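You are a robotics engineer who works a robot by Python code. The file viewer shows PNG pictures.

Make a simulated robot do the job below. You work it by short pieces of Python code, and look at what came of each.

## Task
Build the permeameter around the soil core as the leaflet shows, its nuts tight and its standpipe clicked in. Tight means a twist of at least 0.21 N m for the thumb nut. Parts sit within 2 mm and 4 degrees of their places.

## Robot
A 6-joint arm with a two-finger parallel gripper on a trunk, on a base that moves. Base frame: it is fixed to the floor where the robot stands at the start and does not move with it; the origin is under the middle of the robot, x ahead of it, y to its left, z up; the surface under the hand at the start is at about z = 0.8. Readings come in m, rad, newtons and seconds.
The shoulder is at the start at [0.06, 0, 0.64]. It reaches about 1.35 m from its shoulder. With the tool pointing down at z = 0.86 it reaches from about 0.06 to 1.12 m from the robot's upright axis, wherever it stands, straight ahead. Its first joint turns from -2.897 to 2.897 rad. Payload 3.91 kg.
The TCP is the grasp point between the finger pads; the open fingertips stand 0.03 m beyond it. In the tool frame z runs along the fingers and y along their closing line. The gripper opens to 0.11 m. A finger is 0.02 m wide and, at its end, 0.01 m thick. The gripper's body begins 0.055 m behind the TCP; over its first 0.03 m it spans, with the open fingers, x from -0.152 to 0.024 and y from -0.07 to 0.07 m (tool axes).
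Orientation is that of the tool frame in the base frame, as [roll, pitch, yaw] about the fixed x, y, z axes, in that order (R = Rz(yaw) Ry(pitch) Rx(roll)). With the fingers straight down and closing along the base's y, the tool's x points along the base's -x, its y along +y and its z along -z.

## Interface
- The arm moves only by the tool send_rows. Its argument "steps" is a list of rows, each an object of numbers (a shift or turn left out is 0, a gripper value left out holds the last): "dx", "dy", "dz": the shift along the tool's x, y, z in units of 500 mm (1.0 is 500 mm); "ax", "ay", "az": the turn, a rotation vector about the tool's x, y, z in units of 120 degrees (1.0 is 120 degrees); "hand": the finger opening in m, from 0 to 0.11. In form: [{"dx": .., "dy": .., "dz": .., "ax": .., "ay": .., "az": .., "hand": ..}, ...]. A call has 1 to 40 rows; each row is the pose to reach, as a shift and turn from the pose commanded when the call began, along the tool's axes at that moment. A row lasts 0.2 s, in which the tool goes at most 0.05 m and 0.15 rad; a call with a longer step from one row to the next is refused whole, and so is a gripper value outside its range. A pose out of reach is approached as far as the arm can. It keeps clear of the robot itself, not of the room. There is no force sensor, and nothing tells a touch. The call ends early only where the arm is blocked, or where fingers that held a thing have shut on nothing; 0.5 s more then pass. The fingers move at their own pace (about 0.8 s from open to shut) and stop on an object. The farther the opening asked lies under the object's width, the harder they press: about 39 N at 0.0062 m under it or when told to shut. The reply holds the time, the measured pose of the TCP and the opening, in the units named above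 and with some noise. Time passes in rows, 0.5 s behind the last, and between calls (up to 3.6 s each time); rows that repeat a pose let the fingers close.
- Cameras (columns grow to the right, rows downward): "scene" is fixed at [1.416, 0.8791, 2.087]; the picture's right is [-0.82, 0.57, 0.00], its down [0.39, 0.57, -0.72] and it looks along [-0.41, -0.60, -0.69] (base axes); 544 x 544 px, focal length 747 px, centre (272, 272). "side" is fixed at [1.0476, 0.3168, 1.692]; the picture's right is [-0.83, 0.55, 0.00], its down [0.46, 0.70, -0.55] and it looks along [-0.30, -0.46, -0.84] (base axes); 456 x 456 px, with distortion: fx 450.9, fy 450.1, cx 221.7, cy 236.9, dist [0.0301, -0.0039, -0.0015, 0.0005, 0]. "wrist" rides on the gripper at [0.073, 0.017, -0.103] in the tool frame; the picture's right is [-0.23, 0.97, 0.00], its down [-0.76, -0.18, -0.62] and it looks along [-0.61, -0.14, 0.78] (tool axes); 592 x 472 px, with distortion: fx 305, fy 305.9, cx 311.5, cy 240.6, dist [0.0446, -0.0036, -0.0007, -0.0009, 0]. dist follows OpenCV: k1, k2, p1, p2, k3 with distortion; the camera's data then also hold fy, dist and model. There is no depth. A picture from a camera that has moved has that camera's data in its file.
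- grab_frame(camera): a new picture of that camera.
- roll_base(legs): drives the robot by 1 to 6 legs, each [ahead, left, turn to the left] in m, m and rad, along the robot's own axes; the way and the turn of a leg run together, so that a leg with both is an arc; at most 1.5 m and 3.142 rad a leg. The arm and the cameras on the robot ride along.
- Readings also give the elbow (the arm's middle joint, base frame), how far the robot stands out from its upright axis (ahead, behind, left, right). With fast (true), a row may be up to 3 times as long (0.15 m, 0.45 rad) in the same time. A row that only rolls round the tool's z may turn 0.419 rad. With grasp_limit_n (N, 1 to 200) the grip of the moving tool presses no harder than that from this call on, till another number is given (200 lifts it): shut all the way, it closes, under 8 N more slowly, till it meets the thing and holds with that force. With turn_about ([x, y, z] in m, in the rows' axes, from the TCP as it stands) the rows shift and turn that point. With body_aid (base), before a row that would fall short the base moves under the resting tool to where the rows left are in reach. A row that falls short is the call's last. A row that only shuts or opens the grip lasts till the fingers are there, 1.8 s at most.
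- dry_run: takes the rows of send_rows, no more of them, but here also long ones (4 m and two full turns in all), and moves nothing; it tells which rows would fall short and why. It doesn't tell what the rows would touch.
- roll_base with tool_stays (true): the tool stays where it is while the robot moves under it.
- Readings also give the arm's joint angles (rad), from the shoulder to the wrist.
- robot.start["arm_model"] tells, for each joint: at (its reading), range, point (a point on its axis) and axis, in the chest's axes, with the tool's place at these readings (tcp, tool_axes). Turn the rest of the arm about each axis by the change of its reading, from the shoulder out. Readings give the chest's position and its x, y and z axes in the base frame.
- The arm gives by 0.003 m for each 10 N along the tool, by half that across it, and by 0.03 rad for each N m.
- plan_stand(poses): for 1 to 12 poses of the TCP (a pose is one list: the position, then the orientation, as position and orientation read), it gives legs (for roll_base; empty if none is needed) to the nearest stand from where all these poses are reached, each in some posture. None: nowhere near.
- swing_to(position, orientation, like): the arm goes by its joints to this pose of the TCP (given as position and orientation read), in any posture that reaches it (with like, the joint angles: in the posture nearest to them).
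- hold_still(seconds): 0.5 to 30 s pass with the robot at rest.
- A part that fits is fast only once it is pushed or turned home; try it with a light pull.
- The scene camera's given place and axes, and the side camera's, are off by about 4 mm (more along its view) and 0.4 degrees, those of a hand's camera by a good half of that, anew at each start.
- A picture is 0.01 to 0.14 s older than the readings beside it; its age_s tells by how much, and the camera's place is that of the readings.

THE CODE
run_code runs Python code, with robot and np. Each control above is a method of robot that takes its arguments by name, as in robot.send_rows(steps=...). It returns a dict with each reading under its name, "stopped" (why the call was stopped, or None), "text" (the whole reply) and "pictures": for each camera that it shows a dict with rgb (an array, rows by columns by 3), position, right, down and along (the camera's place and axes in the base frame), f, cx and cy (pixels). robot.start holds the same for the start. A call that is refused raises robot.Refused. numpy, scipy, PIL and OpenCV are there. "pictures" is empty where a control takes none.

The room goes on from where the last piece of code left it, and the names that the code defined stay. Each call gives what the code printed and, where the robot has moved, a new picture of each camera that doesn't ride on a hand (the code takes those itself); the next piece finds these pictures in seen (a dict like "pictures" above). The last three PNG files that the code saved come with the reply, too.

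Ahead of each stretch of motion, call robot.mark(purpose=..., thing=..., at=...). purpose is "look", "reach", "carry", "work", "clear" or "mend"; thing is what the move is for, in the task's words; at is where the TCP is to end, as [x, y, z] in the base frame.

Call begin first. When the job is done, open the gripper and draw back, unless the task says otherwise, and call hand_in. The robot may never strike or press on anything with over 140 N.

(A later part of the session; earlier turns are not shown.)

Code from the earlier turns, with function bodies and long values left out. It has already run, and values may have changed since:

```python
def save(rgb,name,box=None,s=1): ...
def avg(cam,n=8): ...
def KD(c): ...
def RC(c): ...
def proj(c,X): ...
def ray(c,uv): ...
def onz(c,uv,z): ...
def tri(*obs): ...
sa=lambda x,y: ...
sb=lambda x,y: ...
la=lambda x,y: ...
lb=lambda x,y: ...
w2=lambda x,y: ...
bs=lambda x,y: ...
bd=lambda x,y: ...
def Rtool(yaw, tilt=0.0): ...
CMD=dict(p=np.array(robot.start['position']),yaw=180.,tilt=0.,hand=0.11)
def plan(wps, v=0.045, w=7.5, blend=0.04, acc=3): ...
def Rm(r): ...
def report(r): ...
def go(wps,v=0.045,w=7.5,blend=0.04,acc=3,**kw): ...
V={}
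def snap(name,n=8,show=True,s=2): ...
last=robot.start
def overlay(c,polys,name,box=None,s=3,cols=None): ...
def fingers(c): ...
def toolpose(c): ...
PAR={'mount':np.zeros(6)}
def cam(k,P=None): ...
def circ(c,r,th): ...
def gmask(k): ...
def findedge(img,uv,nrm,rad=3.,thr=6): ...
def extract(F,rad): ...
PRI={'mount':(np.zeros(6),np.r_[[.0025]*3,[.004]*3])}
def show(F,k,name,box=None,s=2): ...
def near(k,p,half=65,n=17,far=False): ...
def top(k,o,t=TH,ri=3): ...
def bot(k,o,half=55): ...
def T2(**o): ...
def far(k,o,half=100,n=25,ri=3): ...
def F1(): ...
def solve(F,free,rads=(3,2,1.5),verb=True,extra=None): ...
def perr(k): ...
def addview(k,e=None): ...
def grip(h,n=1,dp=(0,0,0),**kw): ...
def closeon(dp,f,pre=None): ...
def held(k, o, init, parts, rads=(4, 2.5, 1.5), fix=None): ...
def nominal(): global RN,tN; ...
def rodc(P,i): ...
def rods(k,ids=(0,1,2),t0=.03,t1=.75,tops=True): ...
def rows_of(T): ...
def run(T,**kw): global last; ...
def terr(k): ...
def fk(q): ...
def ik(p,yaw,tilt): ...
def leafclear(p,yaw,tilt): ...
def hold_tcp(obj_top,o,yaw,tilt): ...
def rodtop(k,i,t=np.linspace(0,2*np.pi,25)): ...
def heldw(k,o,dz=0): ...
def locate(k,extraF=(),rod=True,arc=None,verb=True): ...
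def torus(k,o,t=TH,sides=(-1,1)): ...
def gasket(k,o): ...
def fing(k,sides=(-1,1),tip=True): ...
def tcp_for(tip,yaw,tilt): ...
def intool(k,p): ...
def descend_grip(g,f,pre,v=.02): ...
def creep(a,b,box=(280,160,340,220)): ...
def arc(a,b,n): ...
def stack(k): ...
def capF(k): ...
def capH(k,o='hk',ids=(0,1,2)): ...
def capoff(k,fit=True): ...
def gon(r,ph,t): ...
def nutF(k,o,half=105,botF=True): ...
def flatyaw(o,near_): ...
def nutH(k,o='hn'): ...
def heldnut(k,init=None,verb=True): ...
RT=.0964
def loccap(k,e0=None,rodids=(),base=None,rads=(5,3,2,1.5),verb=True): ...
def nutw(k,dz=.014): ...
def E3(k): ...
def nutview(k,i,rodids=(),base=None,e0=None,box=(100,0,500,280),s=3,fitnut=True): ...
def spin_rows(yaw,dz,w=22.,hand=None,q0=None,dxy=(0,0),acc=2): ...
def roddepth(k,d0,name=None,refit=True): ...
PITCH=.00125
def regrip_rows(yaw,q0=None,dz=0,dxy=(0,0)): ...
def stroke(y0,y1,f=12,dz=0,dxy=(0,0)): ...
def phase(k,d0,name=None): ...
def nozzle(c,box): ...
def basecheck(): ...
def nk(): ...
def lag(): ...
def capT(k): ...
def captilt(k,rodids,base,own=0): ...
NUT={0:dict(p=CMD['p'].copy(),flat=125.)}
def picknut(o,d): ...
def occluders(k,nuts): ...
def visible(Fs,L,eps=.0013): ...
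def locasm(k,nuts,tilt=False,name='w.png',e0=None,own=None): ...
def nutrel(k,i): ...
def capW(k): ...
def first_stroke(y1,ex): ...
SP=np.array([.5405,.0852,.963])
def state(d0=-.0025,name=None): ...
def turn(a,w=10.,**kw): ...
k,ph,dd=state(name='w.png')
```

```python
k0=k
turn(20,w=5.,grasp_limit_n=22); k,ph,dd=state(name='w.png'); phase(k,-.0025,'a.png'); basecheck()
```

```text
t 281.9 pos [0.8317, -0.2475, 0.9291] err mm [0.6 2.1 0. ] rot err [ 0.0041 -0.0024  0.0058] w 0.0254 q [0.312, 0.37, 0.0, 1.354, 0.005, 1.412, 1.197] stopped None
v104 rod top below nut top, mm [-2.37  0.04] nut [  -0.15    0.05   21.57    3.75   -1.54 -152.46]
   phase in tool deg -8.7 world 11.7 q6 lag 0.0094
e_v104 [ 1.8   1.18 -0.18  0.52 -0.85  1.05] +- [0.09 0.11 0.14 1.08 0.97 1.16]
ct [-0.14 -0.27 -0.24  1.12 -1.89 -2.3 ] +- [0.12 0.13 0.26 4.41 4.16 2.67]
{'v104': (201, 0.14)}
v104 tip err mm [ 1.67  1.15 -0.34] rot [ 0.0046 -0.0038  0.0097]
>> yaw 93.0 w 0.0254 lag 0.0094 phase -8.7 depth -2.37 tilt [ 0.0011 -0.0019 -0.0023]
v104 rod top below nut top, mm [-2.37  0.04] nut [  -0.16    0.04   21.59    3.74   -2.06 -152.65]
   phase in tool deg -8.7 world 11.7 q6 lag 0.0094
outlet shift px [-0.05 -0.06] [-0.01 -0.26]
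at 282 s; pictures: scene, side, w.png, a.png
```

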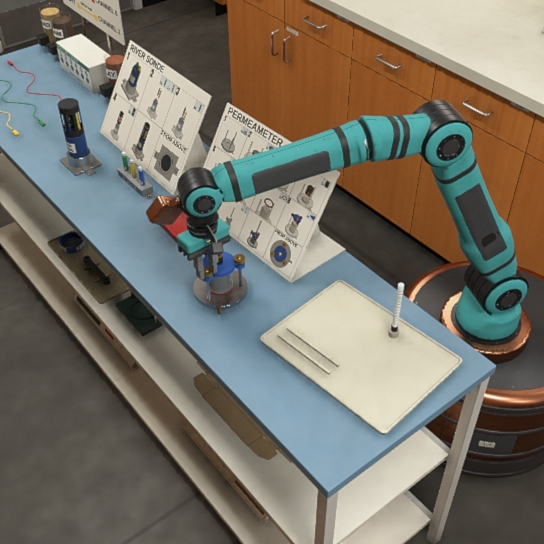

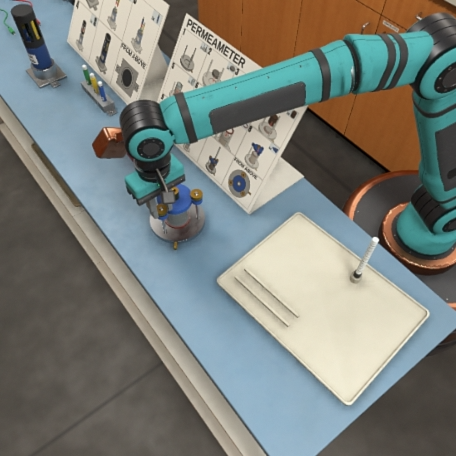

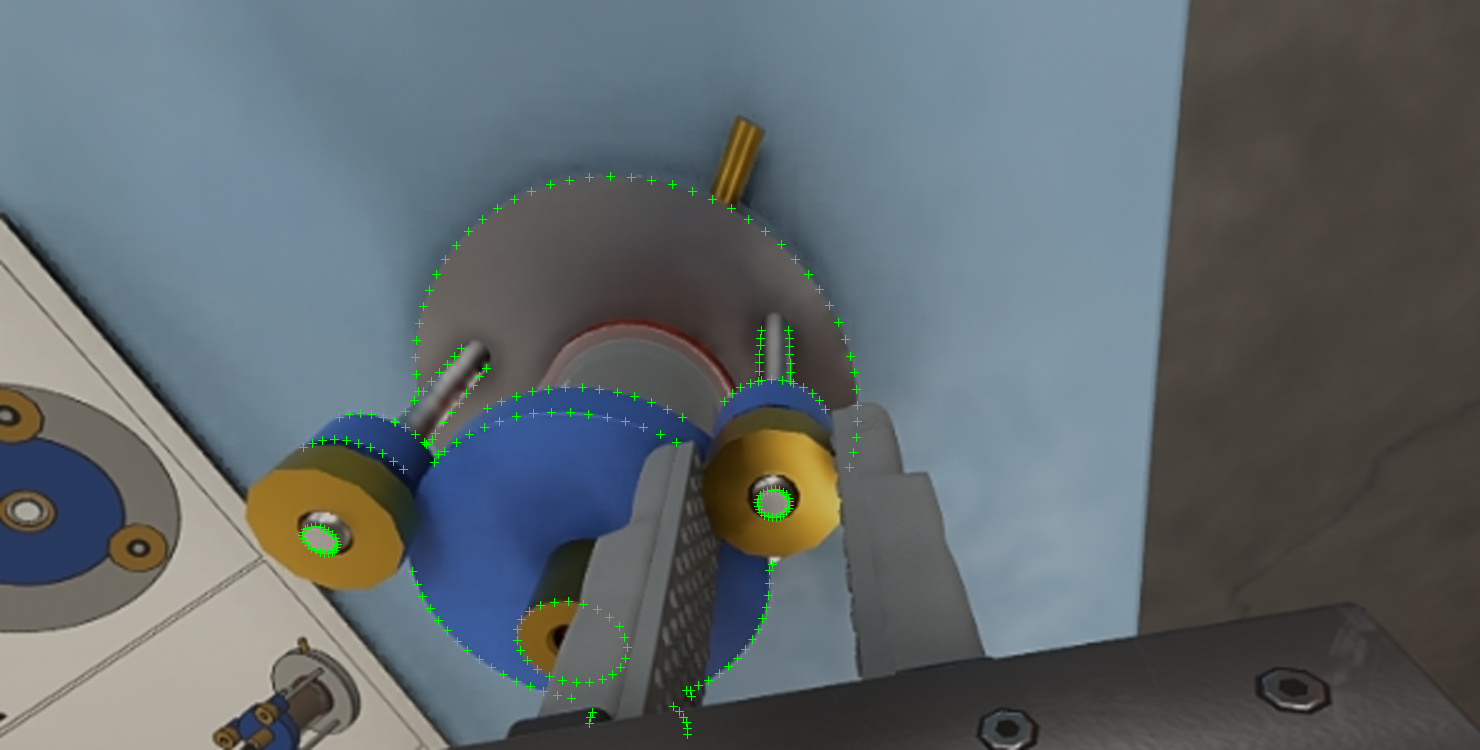

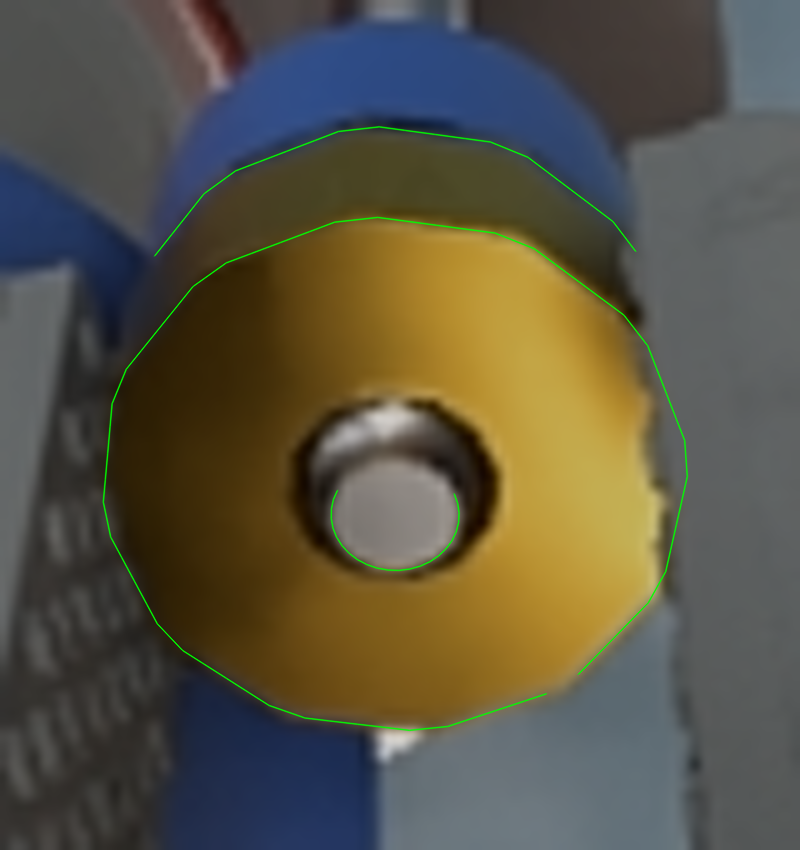

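```python
turn(9,w=4.5); k,ph,dd=state(name=None); print(last['joint angles'],last['orientation'])
```

```text
t 282.7 pos [0.8318, -0.2477, 0.929] err mm [ 0.7  1.9 -0.1] rot err [0.0051 0.0011 0.0129] w 0.0255 q [0.312, 0.372, 0.0, 1.353, 0.003, 1.415, 1.349] stopped None
v105 rod top below nut top, mm [-2.48  0.09] nut [  -0.08   -0.09   21.78    3.51   -3.92 -159.01]
   phase in tool deg -9.1 world 3.1 q6 lag 0.0145
e_v105 [ 1.02  0.94  0.35 -1.16 -1.2   4.35] +- [0.09 0.11 0.13 1.11 0.97 1.19]
ct [-0.08 -0.28 -0.18  3.52  0.22 -5.24] +- [0.13 0.14 0.28 5.66 5.86 3.07]
{'v105': (191, 0.16)}
v105 tip err mm [ 1.78  0.92 -0.32] rot [ 0.003  -0.0005  0.0175]
>> yaw 84.0 w 0.0255 lag 0.0145 phase -9.1 depth -2.48 tilt [ 0.0035  0.0002 -0.0052]
[0.312, 0.372, 0.0, 1.353, 0.003, 1.415, 1.349] [-3.14, -0.005, 1.479]
at 283 s; pictures: scene, side
```

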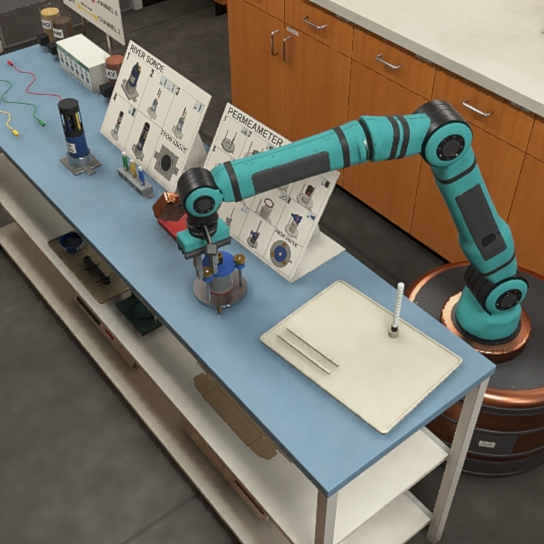

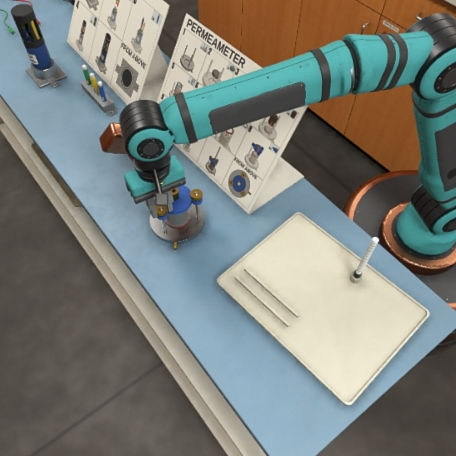

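```python
NUT[2]=dict(p=CMD['p'].copy(),flat=85.5)
robot.mark(purpose='clear',thing='third thumb nut',at=(CMD['p']+[0,0,.03]).tolist())
grip(.036); k,ph,dd=state(name='w.png'); print(last['joint angles'],last['orientation']); print(NUT)
```

```text
t 283.4 pos [0.8315, -0.248, 0.9285] err mm [ 0.4  1.6 -0.6] rot err [-0.0004 -0.0036 -0.0031] w 0.0362 q [0.312, 0.368, 0.0, 1.356, 0.002, 1.408, 1.363] stopped None
v106 rod top below nut top, mm [-2.39  0.07] nut [   0.42    0.12   21.14    9.09   -3.13 -183.88]
   phase in tool deg -10.5 world 4.5 q6 lag 0.0005
e_v106 [ 2.41  0.34 -0.34 -0.56  0.55  3.87] +- [0.1  0.11 0.12 1.02 0.98 1.27]
ct [-0.1  -0.31 -0.14 -1.5   5.77 -7.  ] +- [0.12 0.14 0.28 5.25 5.63 2.75]
{'v106': (209, 0.16)}
v106 tip err mm [ 1.61  0.43 -0.91] rot [ 0.0002 -0.0046  0.003 ]
>> yaw 84.0 w 0.0362 lag 0.0005 phase -10.5 depth -2.39 tilt [-0.0015  0.0058 -0.007 ]
[0.312, 0.368, 0.0, 1.356, 0.002, 1.408, 1.363] [3.138, 0.0, 1.463]
{0: {'p': array([ 0.7456, -0.2436,  0.9298]), 'flat': 125.0}, 1: {'p': array([ 0.783 , -0.3202,  0.9295]), 'flat': 8.0}, 2: {'p': array([ 0.8311, -0.2496,  0.9291]), 'flat': 85.5}}
at 283 s; pictures: scene, side, w.png
```

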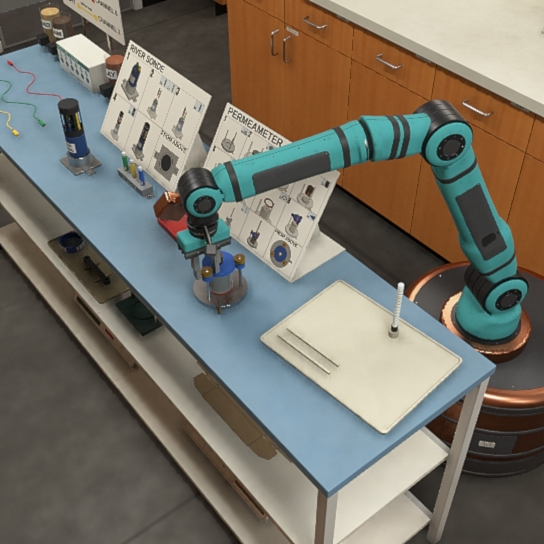

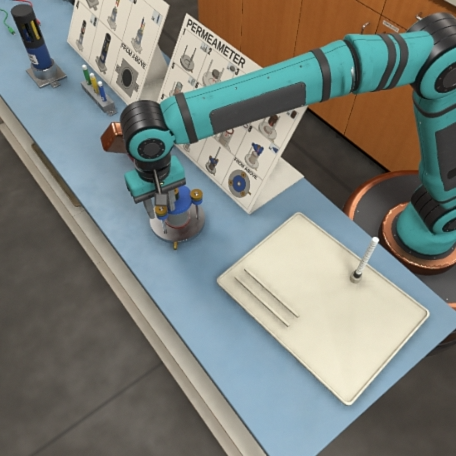

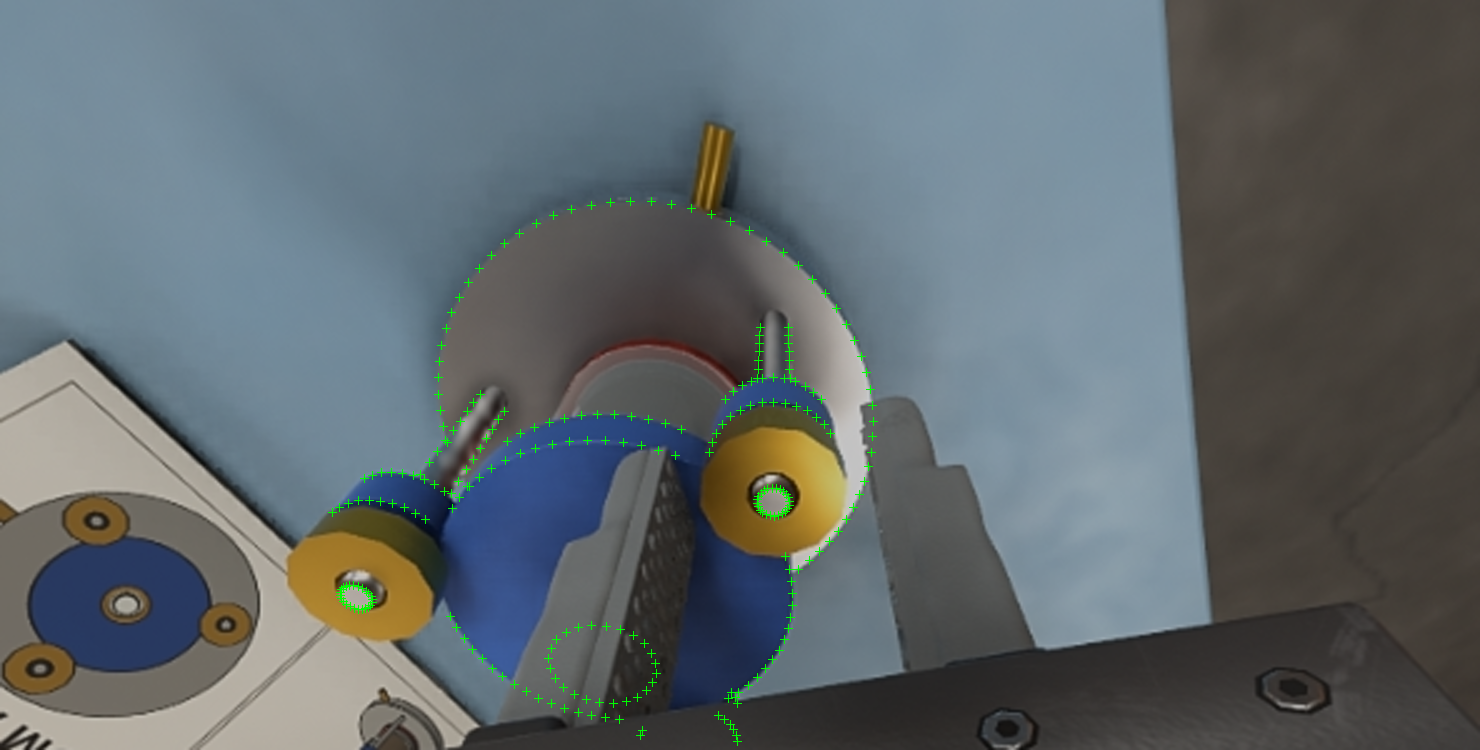

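```python
NUT[2]['flat']=87.
pA=NUT[0]['p'].copy(); pA[2]=.9294; p0=CMD['p'].copy()
robot.mark(purpose='reach',thing='first thumb nut',at=pA.tolist())
go([(np.r_[p0[:2],.966],88,0,.038),(np.r_[pA[:2],.966],118,0,.04),(pA,119.5,0,.038)],v=.02,w=8,blend=.012,acc=2)
k,ph,dd=state(name='w.png'); print(PAR['hn'])
```

```text
t 285.6 pos [0.7451, -0.2427, 0.929] err mm [-0.5  0.9 -0.4] rot err [ 0.0025 -0.0004  0.0023] w 0.0395 q [0.342, 0.227, 0.0, 1.555, 0.003, 1.356, 0.712] stopped None
v107 rod top below nut top, mm [-2.16  0.11] nut [  2.24   0.31  19.95   3.36  19.6  138.51]
   phase in tool deg 7.9 world 21.6 q6 lag 0.0019
e_v107 [ 1.29  0.08  0.48  1.35 -0.71 -0.66] +- [0.12 0.17 0.26 1.45 1.19 1.94]
ct [  0.37  -0.44  -0.04   0.77 -12.63  -2.66] +- [0.15 0.17 0.39 7.   5.09 3.38]
{'v107': (190, 0.24)}
v107 tip err mm [ 1.32 -0.13 -0.53] rot [ 0.0039 -0.0009  0.0017]
>> yaw 119.5 w 0.0395 lag 0.0019 phase 7.9 depth -2.16 tilt [ 0.0008 -0.0126 -0.0027]
[0.0022 0.0003 0.0199 0.0034 0.0196 0.1385]
at 286 s; pictures: scene, side, w.png
```

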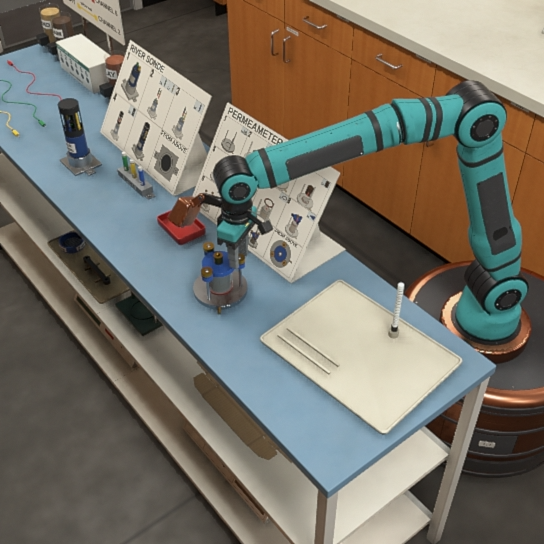

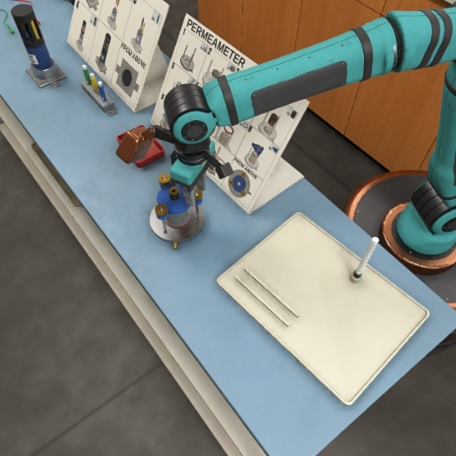

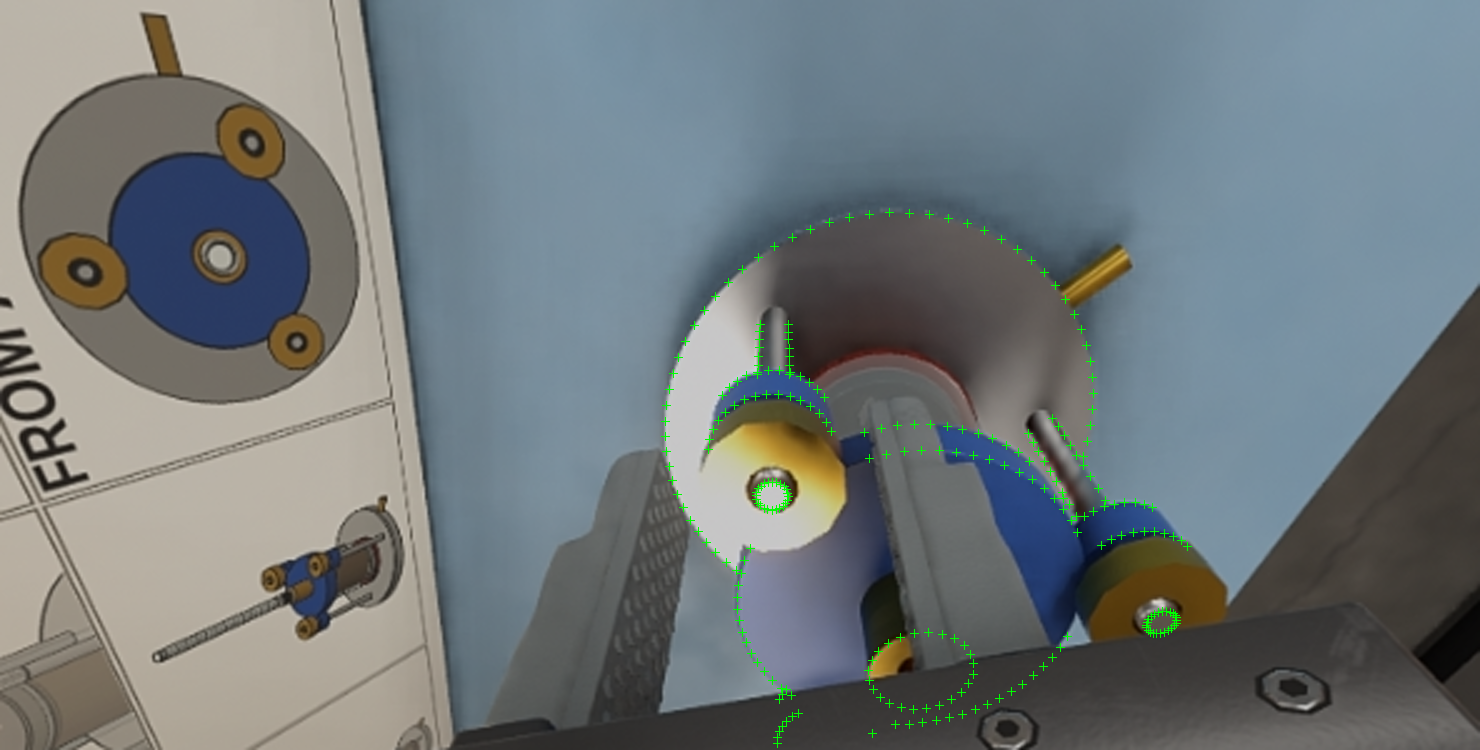

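```python
d=intool(k,rodc(PAR,0)+[0,0,RT-.0024]); print(d)
dp=Rtool(CMD['yaw'])@((d-[-.0004,0,.0218])*[.7,.5,.5])
robot.mark(purpose='work',thing='first thumb nut',at=(CMD['p']+dp).tolist())
def grab_turn(dp,a,f=22,w=6.5):
    q=np.r_[CMD['p']+dp,CMD['yaw'],0,0]
    return run(np.r_[[q],[q],spin_rows(CMD['yaw']-a,-PITCH*a/360,w,q0=q,acc=1)] if np.linalg.norm(dp)>0 else np.r_[[q],spin_rows(CMD['yaw']-a,-PITCH*a/360,w,q0=q,acc=1)],grasp_limit_n=f)
closeon(dp,22); print(lag(),last['width'])
turn(25,w=6.5); k,ph,dd=state(name='w.png')
```

```text
[0.0012 0.0001 0.0221]
t 286.9 pos [0.7458, -0.241, 0.9288] err mm [ 0.7  1.6 -0.5] rot err [ 0.0025 -0.0004  0.0023] w 0.0252 q [0.34, 0.225, 0.0, 1.559, 0.003, 1.354, 0.712] stopped None
0.003924197456569356 0.0252
t 288.2 pos [0.7454, -0.2408, 0.929] err mm [ 0.3  1.8 -0.2] rot err [ 0.0013 -0.0035  0.0057] w 0.027 q [0.339, 0.223, 0.0, 1.559, 0.003, 1.354, 1.147] stopped None
v108 rod top below nut top, mm [-2.16 -0.05] nut [   0.8     0.5    18.68   -1.24   45.14 -167.8 ]
   phase in tool deg -9.6 world 14.1 q6 lag 0.0063
e_v108 [ 2.14  0.74 -1.44 -0.94  0.31 -0.53] +- [0.21 0.27 0.22 1.9  1.6  2.56]
ct [ 0.11 -0.26 -0.21  0.57 -0.39 -8.57] +- [0.16 0.19 0.33 4.68 4.04 3.35]
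{'v108': (170, 0.14)}
v108 tip err mm [ 1.22  1.33 -0.46] rot [ 0.0015 -0.0018  0.0052]
>> yaw 94.5 w 0.027 lag 0.0063 phase -9.6 depth -2.16 tilt [ 0.0006 -0.0004 -0.0086]
at 288 s; pictures: scene, side, w.png
```

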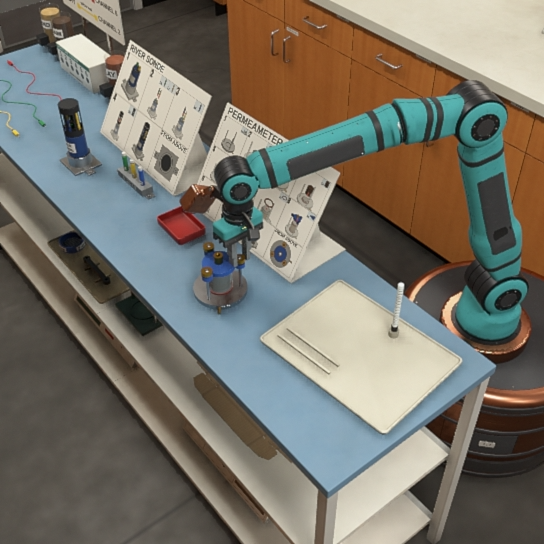

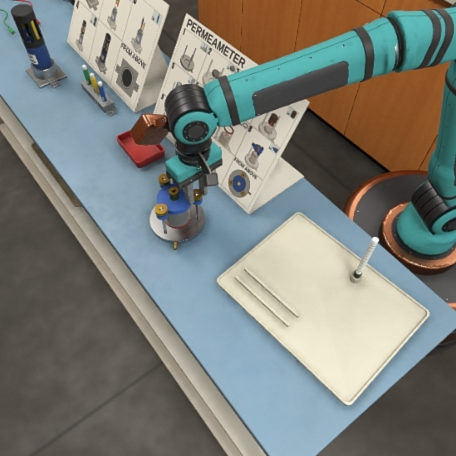

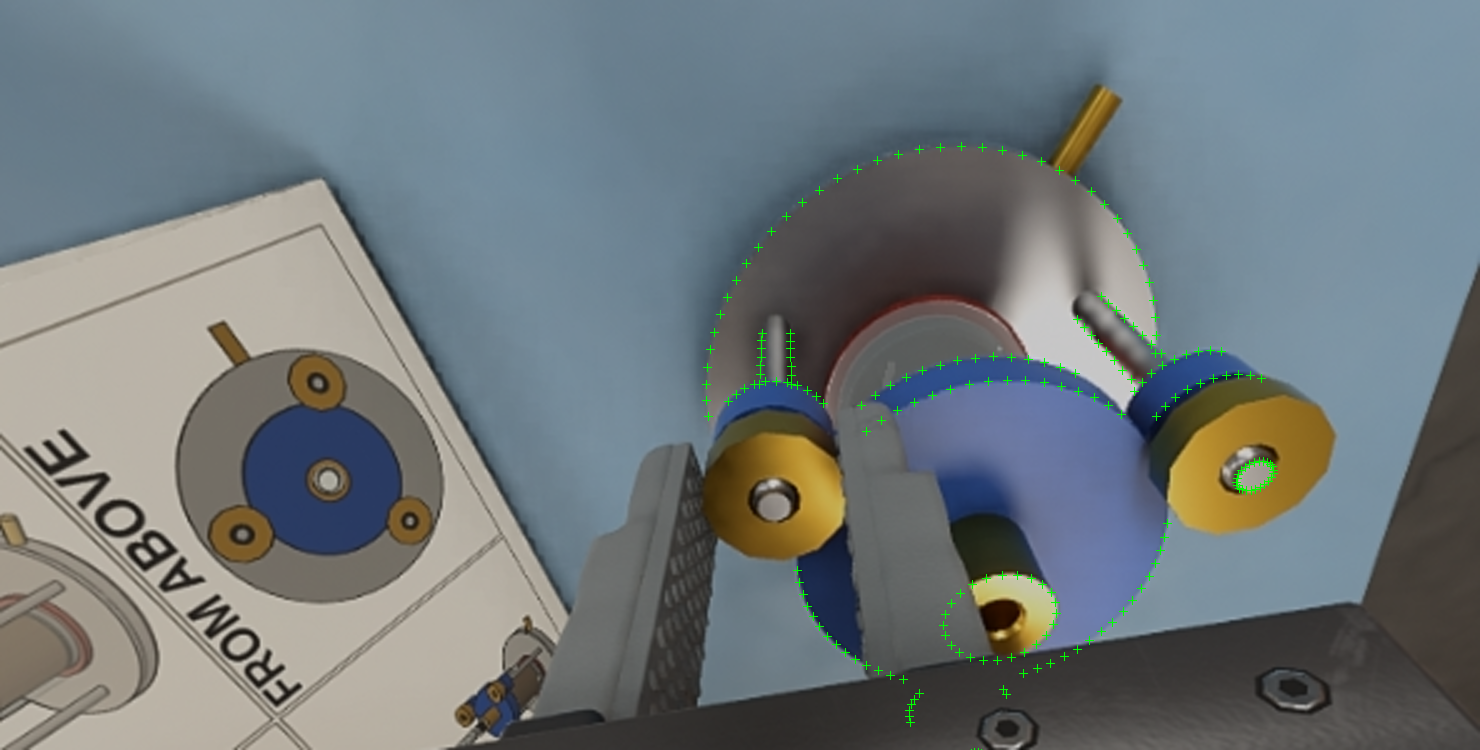

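```python
PAR['hn']=np.array([-.0004,0,.0218,0,0,0]); phase(k,-.0024)
def worldphase(k,i):
    best=[]
    for a0 in(0,10,20):
        PAR['nw']=np.r_[rodc(PAR,i)+[0,0,RT-.0024],np.radians(a0)/50]; PRI['nw']=(PAR['nw'].copy(),np.array([.0005,.0005,.0005,.005]))
        Fk=nutF(k,'nw',181,False); solve(Fk,['nw'],(3,2,1.5),False); O=extract(Fk,1.5); c=cam(k)
        r=np.concatenate([((proj(c,fn(PAR,c,t))-e)*nn).sum(1) for _,fn,t,e,nn in O]); best.append((np.mean(np.minimum(np.abs(r),.6)),len(r),np.degrees(PAR['nw'][3]*50)%30,((PAR['nw'][:3]-rodc(PAR,i)-[0,0,RT])*1e3).round(2)))
    b=min(best,key=lambda x:x[0]); print(k,'nut',i,'phase',round(b[2],1),'res',round(b[0],2),b[1],b[3]); return b[2]
for kk,i in(('v91',0),('v103',0),('v104',0),('v105',0),('v106',0),('v107',0),('v108',0),('v105',2),('v106',2),('v108',2),('v91',1),('v95',1),('v97',1),('v101',1),('v102',1)): worldphase(kk,i)
```

```text
v108 rod top below nut top, mm [-2.17 -0.05] nut [   0.78    0.5    18.71   -1.05   44.41 -167.97]
   phase in tool deg -9.6 world 14.1 q6 lag 0.0063
v91 nut 0 phase 21.5 res 0.11 45 [ 0.05 -0.07 -2.49]
v103 nut 0 phase 22.4 res 0.12 47 [ 0.08  0.04 -2.36]
v104 nut 0 phase 22.6 res 0.13 48 [ 0.05  0.1  -2.39]
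v105 nut 0 phase 21.9 res 0.13 48 [ 0.11  0.11 -2.35]
v106 nut 0 phase 22.3 res 0.15 48 [ 0.14  0.09 -2.34]
v107 nut 0 phase 21.5 res 0.14 38 [ 0.04  0.08 -2.05]
v108 nut 0 phase 14.2 res 0.1 29 [ 0.05  0.36 -2.34]
v105 nut 2 phase 4.6 res 0.11 26 [-0.05  0.07 -2.28]
v106 nut 2 phase 4.8 res 0.13 47 [ 0.01  0.08 -2.19]
v108 nut 2 phase 5.0 res 0.1 47 [-0.1   0.11 -2.3 ]
v91 nut 1 phase 14.5 res 0.15 26 [-0.01  0.02 -2.3 ]
v95 nut 1 phase 15.3 res 0.09 47 [ 0.17 -0.01 -1.99]
v97 nut 1 phase 15.5 res 0.09 48 [ 0.12  0.03 -2.05]
v101 nut 1 phase 15.2 res 0.09 36 [ 0.01  0.01 -2.25]
v102 nut 1 phase 15.4 res 0.16 48 [-0.08  0.37 -1.72]
at 288 s; pictures: none, as the robot has not moved
```

```python
NUT[0]=dict(p=CMD['p'].copy(),flat=111.7)
robot.mark(purpose='clear',thing='first thumb nut',at=(CMD['p']+[0,0,.03]).tolist())
grip(.036); print(lag())
pB=NUT[1]['p'].copy(); p0=CMD['p'].copy()
robot.mark(purpose='reach',thing='second thumb nut',at=pB.tolist())
go([(np.r_[p0[:2],.966],95,0,.038),(np.r_[pB[:2],.966],98,0,.04),(pB,98,0,.038)],v=.02,w=8,blend=.012,acc=2)
def st(i,name='w.png'):
    k=nk(); locasm(k,[0,1,2],False,name); a=worldphase(k,i); d=intool(k,rodc(PAR,i)+[0,0,RT-.0024]); print('>> yaw',round(float(CMD['yaw']),1),'w',last['width'],'lag',round(lag(),4),'nut in tool',(d*1e3).round(2),'phase in tool',round((CMD['yaw']-a+15)%30-15,1)); return k,a,d
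k,a,d=st(1); worldphase(k,0)
```

```text
t 288.8 pos [0.7455, -0.2412, 0.9289] err mm [ 0.4  1.4 -0.3] rot err [ 0.0033 -0.0033 -0.0013] w 0.0359 q [0.34, 0.225, 0.0, 1.557, 0.003, 1.356, 1.154] stopped None
-0.0017434895448482646
t 291.0 pos [0.7822, -0.3177, 0.93] err mm [-0.8  2.5  0.5] rot err [-0.0011 -0.0068 -0.0064] w 0.0389 q [0.415, 0.33, 0.0, 1.41, 0.003, 1.393, 1.021] stopped None
e_v109 [2.66 0.43 0.16 0.06 1.83 1.31] +- [0.08 0.1  0.14 2.5  1.26 1.84]
ct [ 0.1  -0.07 -0.1   0.08 -1.22 -2.49] +- [0.1  0.1  0.19 2.89 2.28 3.23]
{'v109': (104, 0.13)}
v109 tip err mm [0.6  1.77 0.32] rot [ 0.0014 -0.0051 -0.0028]
v109 nut 1 phase 15.0 res 0.11 48 [ 0.01  0.11 -2.2 ]
>> yaw 98.0 w 0.0389 lag -0.0048 nut in tool [-2.24  0.44 22.98] phase in tool -7.0
v109 nut 0 phase 14.6 res 0.09 22 [ 0.04  0.02 -2.26]
at 291 s; pictures: scene, side, w.png
```

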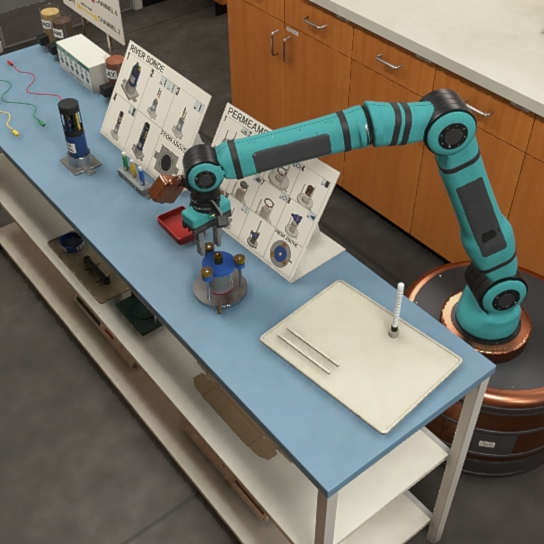

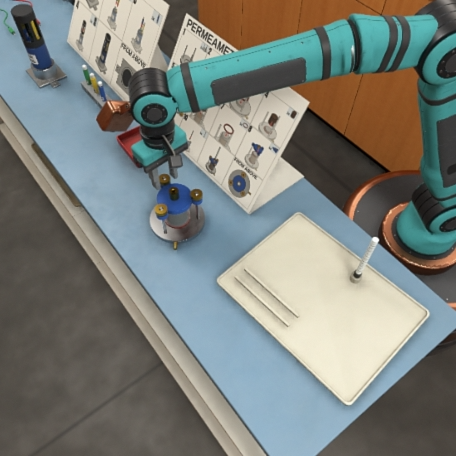

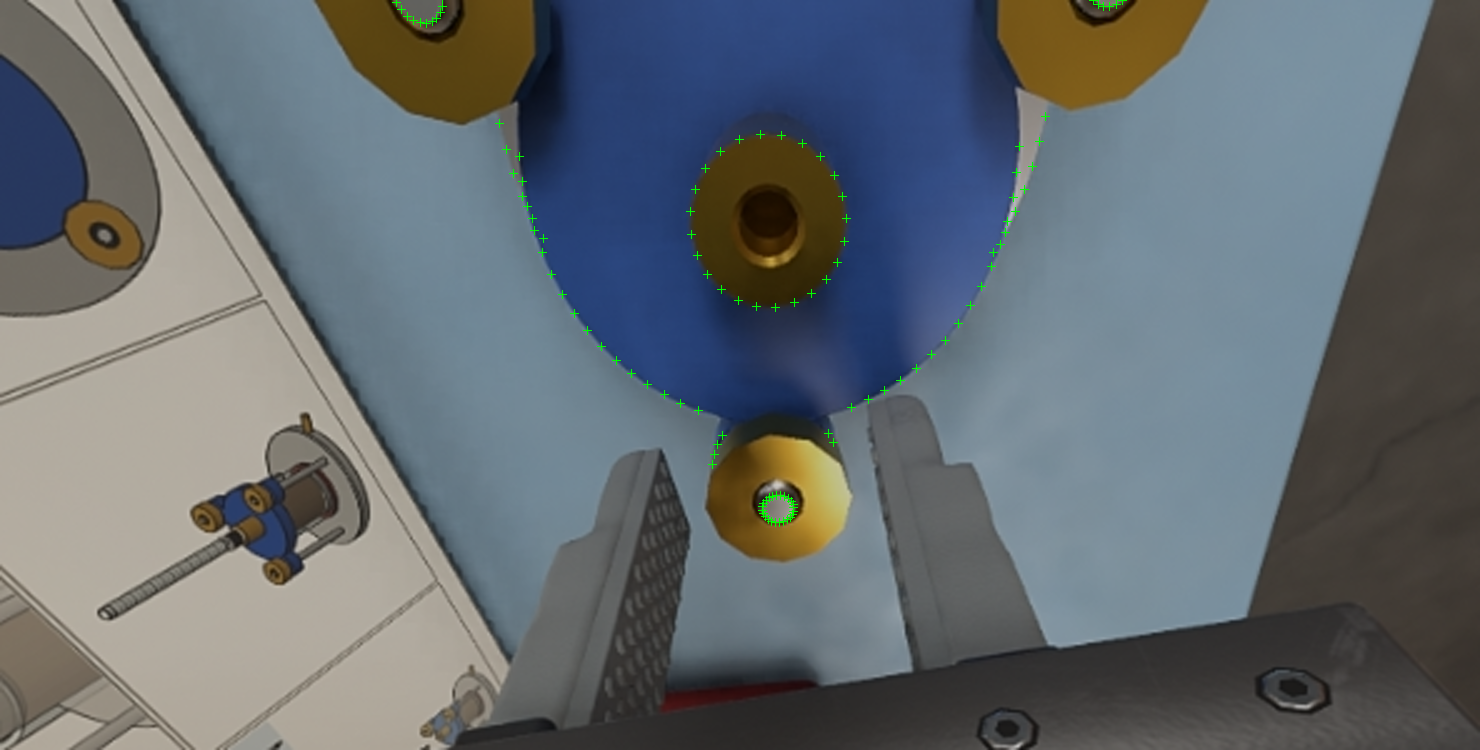

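```python
dp=Rtool(CMD['yaw'])@((d-[-.0004,0,.0218])*[.6,.5,.6])
robot.mark(purpose='work',thing='second thumb nut',at=(CMD['p']+dp).tolist())
closeon(dp,22); print(lag(),last['width'])
turn(15,w=5); k,a,d=st(1)
```

```text
t 292.2 pos [0.7826, -0.3185, 0.93] err mm [-0.8  2.7  1.2] rot err [ 0.0023 -0.0023 -0.0024] w 0.0251 q [0.417, 0.333, 0.0, 1.408, 0.003, 1.395, 1.014] stopped None
0.00016998663535017222 0.0251
t 293.3 pos [0.7828, -0.3184, 0.9299] err mm [-0.6  2.8  1.2] rot err [ 0.0004 -0.0047  0.0014] w 0.0251 q [0.417, 0.333, 0.0, 1.408, 0.003, 1.393, 1.278] stopped None
e_v110 [ 2.26 -0.15  1.14  1.21  1.26  0.83] +- [0.24 0.12 0.21 1.86 1.84 2.3 ]
ct [ 0.02 -0.18 -0.15  0.65  0.05 -0.12] +- [0.13 0.12 0.22 2.74 2.45 2.78]
{'v110': (103, 0.15)}
v110 tip err mm [ 0.91  1.68 -0.21] rot [ 0.0023 -0.0043 -0.001 ]
v110 nut 1 phase 1.4 res 0.07 26 [-0.14 -0.07 -2.32]
>> yaw 83.0 w 0.0251 lag -0.002 nut in tool [-0.98  0.19 21.68] phase in tool -8.4
at 293 s; pictures: scene, side, w.png
```

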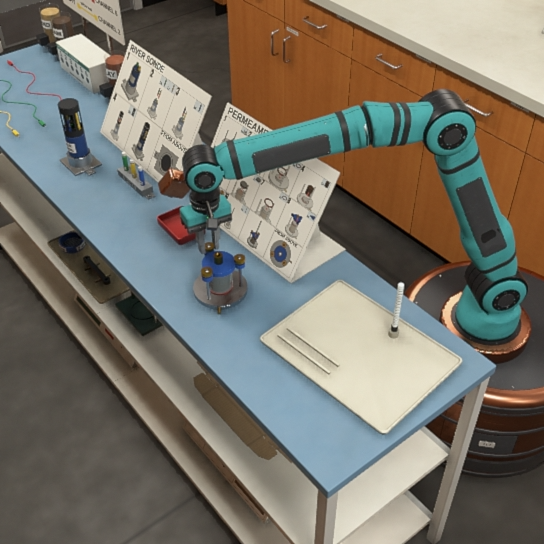

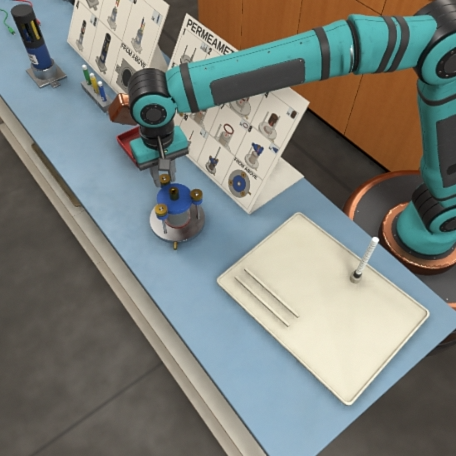

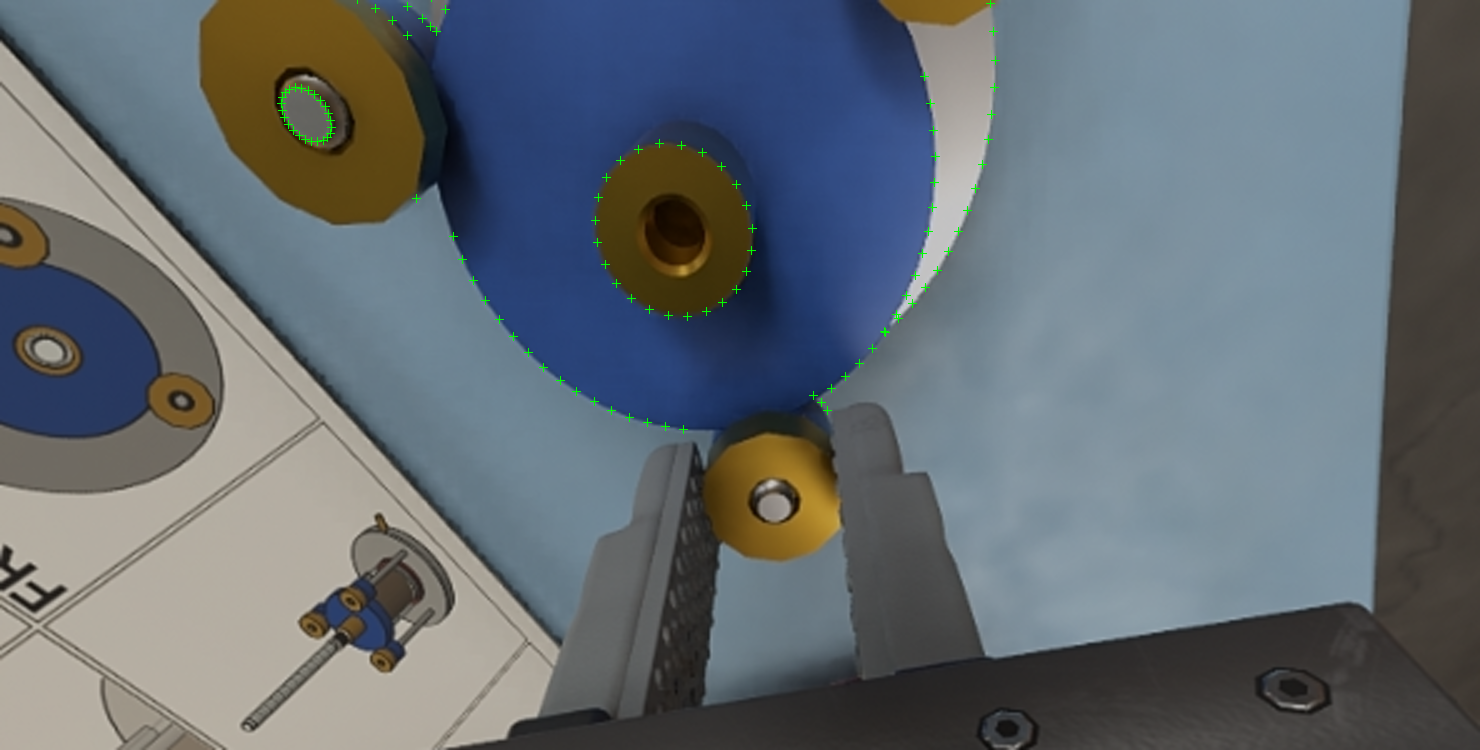

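```python
for it in range(3):
    turn(15,w=5); k,a,d=st(1)
    if lag()>.010 or last['width']>.0258: break
    if lag()>.004: break
```

```text
t 294.3 pos [0.783, -0.3185, 0.9299] err mm [-0.4  2.7  1.2] rot err [ 0.0009 -0.0032  0.0042] w 0.0251 q [0.417, 0.333, 0.0, 1.408, 0.003, 1.393, 1.534] stopped None
e_v111 [ 2.03 -0.17  0.54 -0.17  0.15  1.49] +- [0.25 0.13 0.17 1.6  1.9  2.24]
ct [ 0.06 -0.18 -0.11 -0.11 -0.62 -2.07] +- [0.15 0.11 0.2  2.42 2.47 2.53]
{'v111': (116, 0.13)}
v111 tip err mm [ 1.32  1.58 -0.12] rot [ 0.0012 -0.0042  0.006 ]
v111 nut 1 phase 16.8 res 0.08 26 [-0.09 -0.11 -2.36]
>> yaw 68.0 w 0.0251 lag 0.0038 nut in tool [-0.97  0.01 21.72] phase in tool -8.8
t 295.3 pos [0.7837, -0.3193, 0.929] err mm [0.3 1.9 0.4] rot err [ 0.002  -0.0023  0.002 ] w 0.0251 q [0.417, 0.333, 0.0, 1.407, 0.003, 1.393, 1.798] stopped None
e_v112 [ 2.69 -0.43 -0.42  0.49  0.75  2.22] +- [0.25 0.14 0.14 1.52 1.94 2.22]
ct [ 0.05 -0.19 -0.05 -1.26 -0.18 -3.75] +- [0.16 0.11 0.18 2.35 2.5  2.58]
{'v112': (129, 0.13)}
v112 tip err mm [ 1.61  1.42 -0.09] rot [ 0.001  -0.0029  0.0036]
v112 nut 1 phase 1.7 res 0.08 26 [-0.03 -0.09 -2.33]
>> yaw 53.0 w 0.0251 lag 0.0016 nut in tool [-0.98 -0.07 21.7 ] phase in tool -8.7
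t 296.3 pos [0.7838, -0.3195, 0.929] err mm [0.4 1.7 0.5] rot err [ 0.0004 -0.0047  0.0088] w 0.0251 q [0.417, 0.335, 0.0, 1.407, 0.003, 1.395, 2.053] stopped None
e_v113 [ 3.02 -0.99  0.92  0.6   0.21  2.2 ] +- [0.24 0.15 0.13 1.33 1.96 2.17]
ct [-0.11 -0.13 -0.17 -0.68 -0.7  -4.06] +- [0.15 0.12 0.17 2.28 2.49 2.42]
{'v113': (149, 0.13)}
v113 tip err mm [ 1.67  1.13 -0.1 ] rot [ 0.0013 -0.003   0.0114]
v113 nut 1 phase 16.2 res 0.07 26 [-0.07 -0.1  -2.38]
>> yaw 38.0 w 0.0251 lag 0.0084 nut in tool [-0.83 -0.08 21.64] phase in tool -8.2
at 296 s; pictures: scene, side, w.png
```

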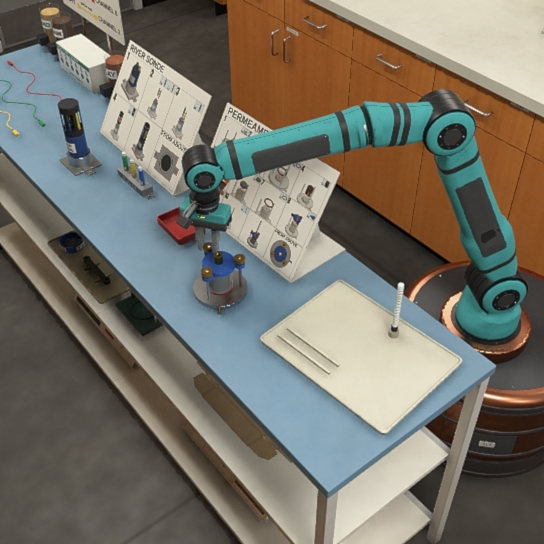

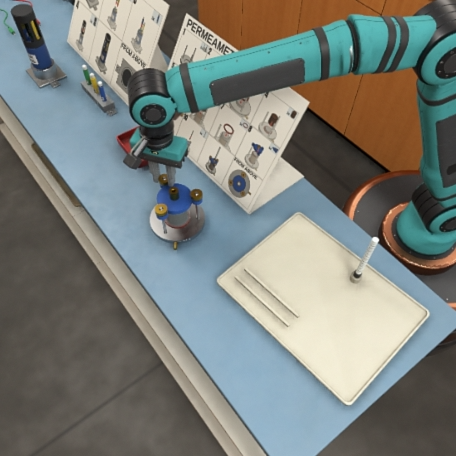

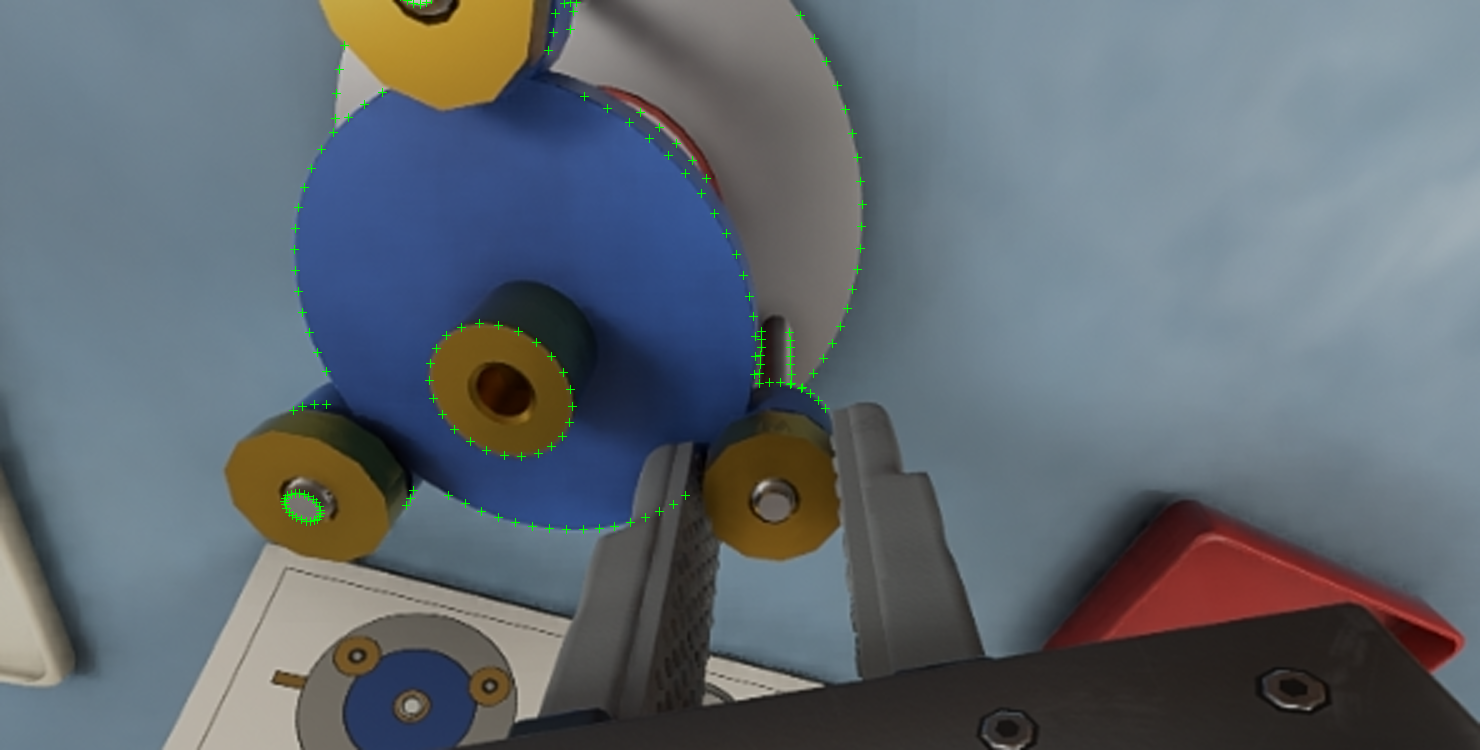

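```python
turn(12,w=4); k,a,d=st(1,None); worldphase(k,0); worldphase(k,2)
```

```text
t 297.3 pos [0.7836, -0.3198, 0.9289] err mm [0.2 1.4 0.4] rot err [ 0.0037 -0.0015  0.0102] w 0.0253 q [0.417, 0.335, 0.0, 1.405, 0.003, 1.396, 2.258] stopped None
e_v114 [3.62 0.23 0.11 0.66 1.29 3.08] +- [0.12 0.09 0.11 1.06 0.94 1.22]
ct [-0.1  -0.07 -0.17 -0.69 -1.45 -4.52] +- [0.08 0.08 0.16 2.17 2.16 1.73]
{'v114': (196, 0.16)}
v114 tip err mm [ 1.59  0.86 -0.09] rot [ 0.0027 -0.0005  0.0161]
v114 nut 1 phase 6.8 res 0.11 26 [ 0.03 -0.06 -2.36]
>> yaw 26.0 w 0.0253 lag 0.0128 nut in tool [-0.65 -0.14 21.6 ] phase in tool -10.8
v114 nut 0 phase 14.1 res 0.12 47 [ 0.09 -0.07 -2.33]
v114 nut 2 phase 4.9 res 0.11 31 [ 0.04 -0.2  -2.05]
at 297 s; pictures: scene, side
```

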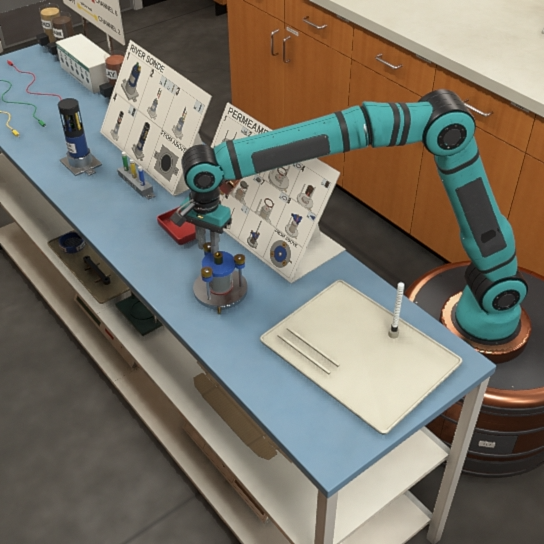

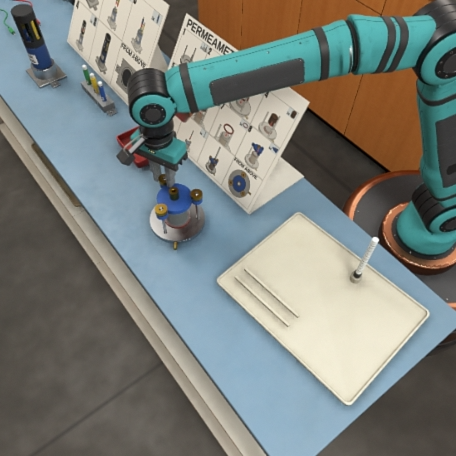

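```python
NUT[1]=dict(p=CMD['p'].copy(),flat=29.3)
robot.mark(purpose='clear',thing='second thumb nut',at=(CMD['p']+[0,0,.05]).tolist())
l0=lag(); grip(.036); print('spring back',l0-lag())
p0=CMD['p'].copy(); gS=SP+[0,0,-.025]
robot.mark(purpose='reach',thing='standpipe',at=gS.tolist())
go([(np.r_[p0[:2],1.02],26,0,.036),(np.r_[SP[:2]-[0,.001],1.035],40,0,.036),(np.r_[SP[:2]-[0,.001],1.004],40,0,.036)],v=.045,w=8,blend=.05)
k=nk(); addview(k); kS0=k; save(V[k]['rgb'],'w.png',(230,80,390,240),6); print(intool(k,SP))
print([x for x in PAR if not x.startswith('e_')])
```

```text
t 297.9 pos [0.7841, -0.3196, 0.9275] err mm [ 0.7  1.6 -1. ] rot err [ 0.0041 -0.0025  0.0012] w 0.0362 q [0.417, 0.337, 0.0, 1.405, 0.003, 1.398, 2.267] stopped None
spring back 0.008999999999999897
t 302.0 pos [0.5406, 0.0865, 1.0047] err mm [0.1 2.3 0.7] rot err [-0.0057 -0.0035 -0.0001] w 0.0362 q [-0.182, -0.185, 0.0, 1.876, -0.005, 1.445, 2.625] stopped None
[0.0007 0.0017 0.0418]
['mount', 'stoneB', 'stoneA', 'w_v0', 'w_v1', 'w_v2', 'w_v3', 'fw', 'core', 'tube', 'port', 'lugA', 'lugB', 'lugC', 'nut2', 'w_v4', 'hs', 'scene', 'side', 'base', 'stoneB2', 'rt', 'st1', 'ring1', 'ring2', 'nut1', 'w_v7', 'w_v15', 'w_v5', 'w_v8', 'hr', 'tmp', 'tmp2', 'pipe', 'hc', 'core2', 'ht', 'tube2', 'nut3', 'st2', 'r1', 'cap', 'capd', 'hk', 'cap2', 'nd', 'N1', 'N2', 'N3', 'hn', 'rd', 'ct', 'nw']
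at 302 s; pictures: scene, side, w.png
```

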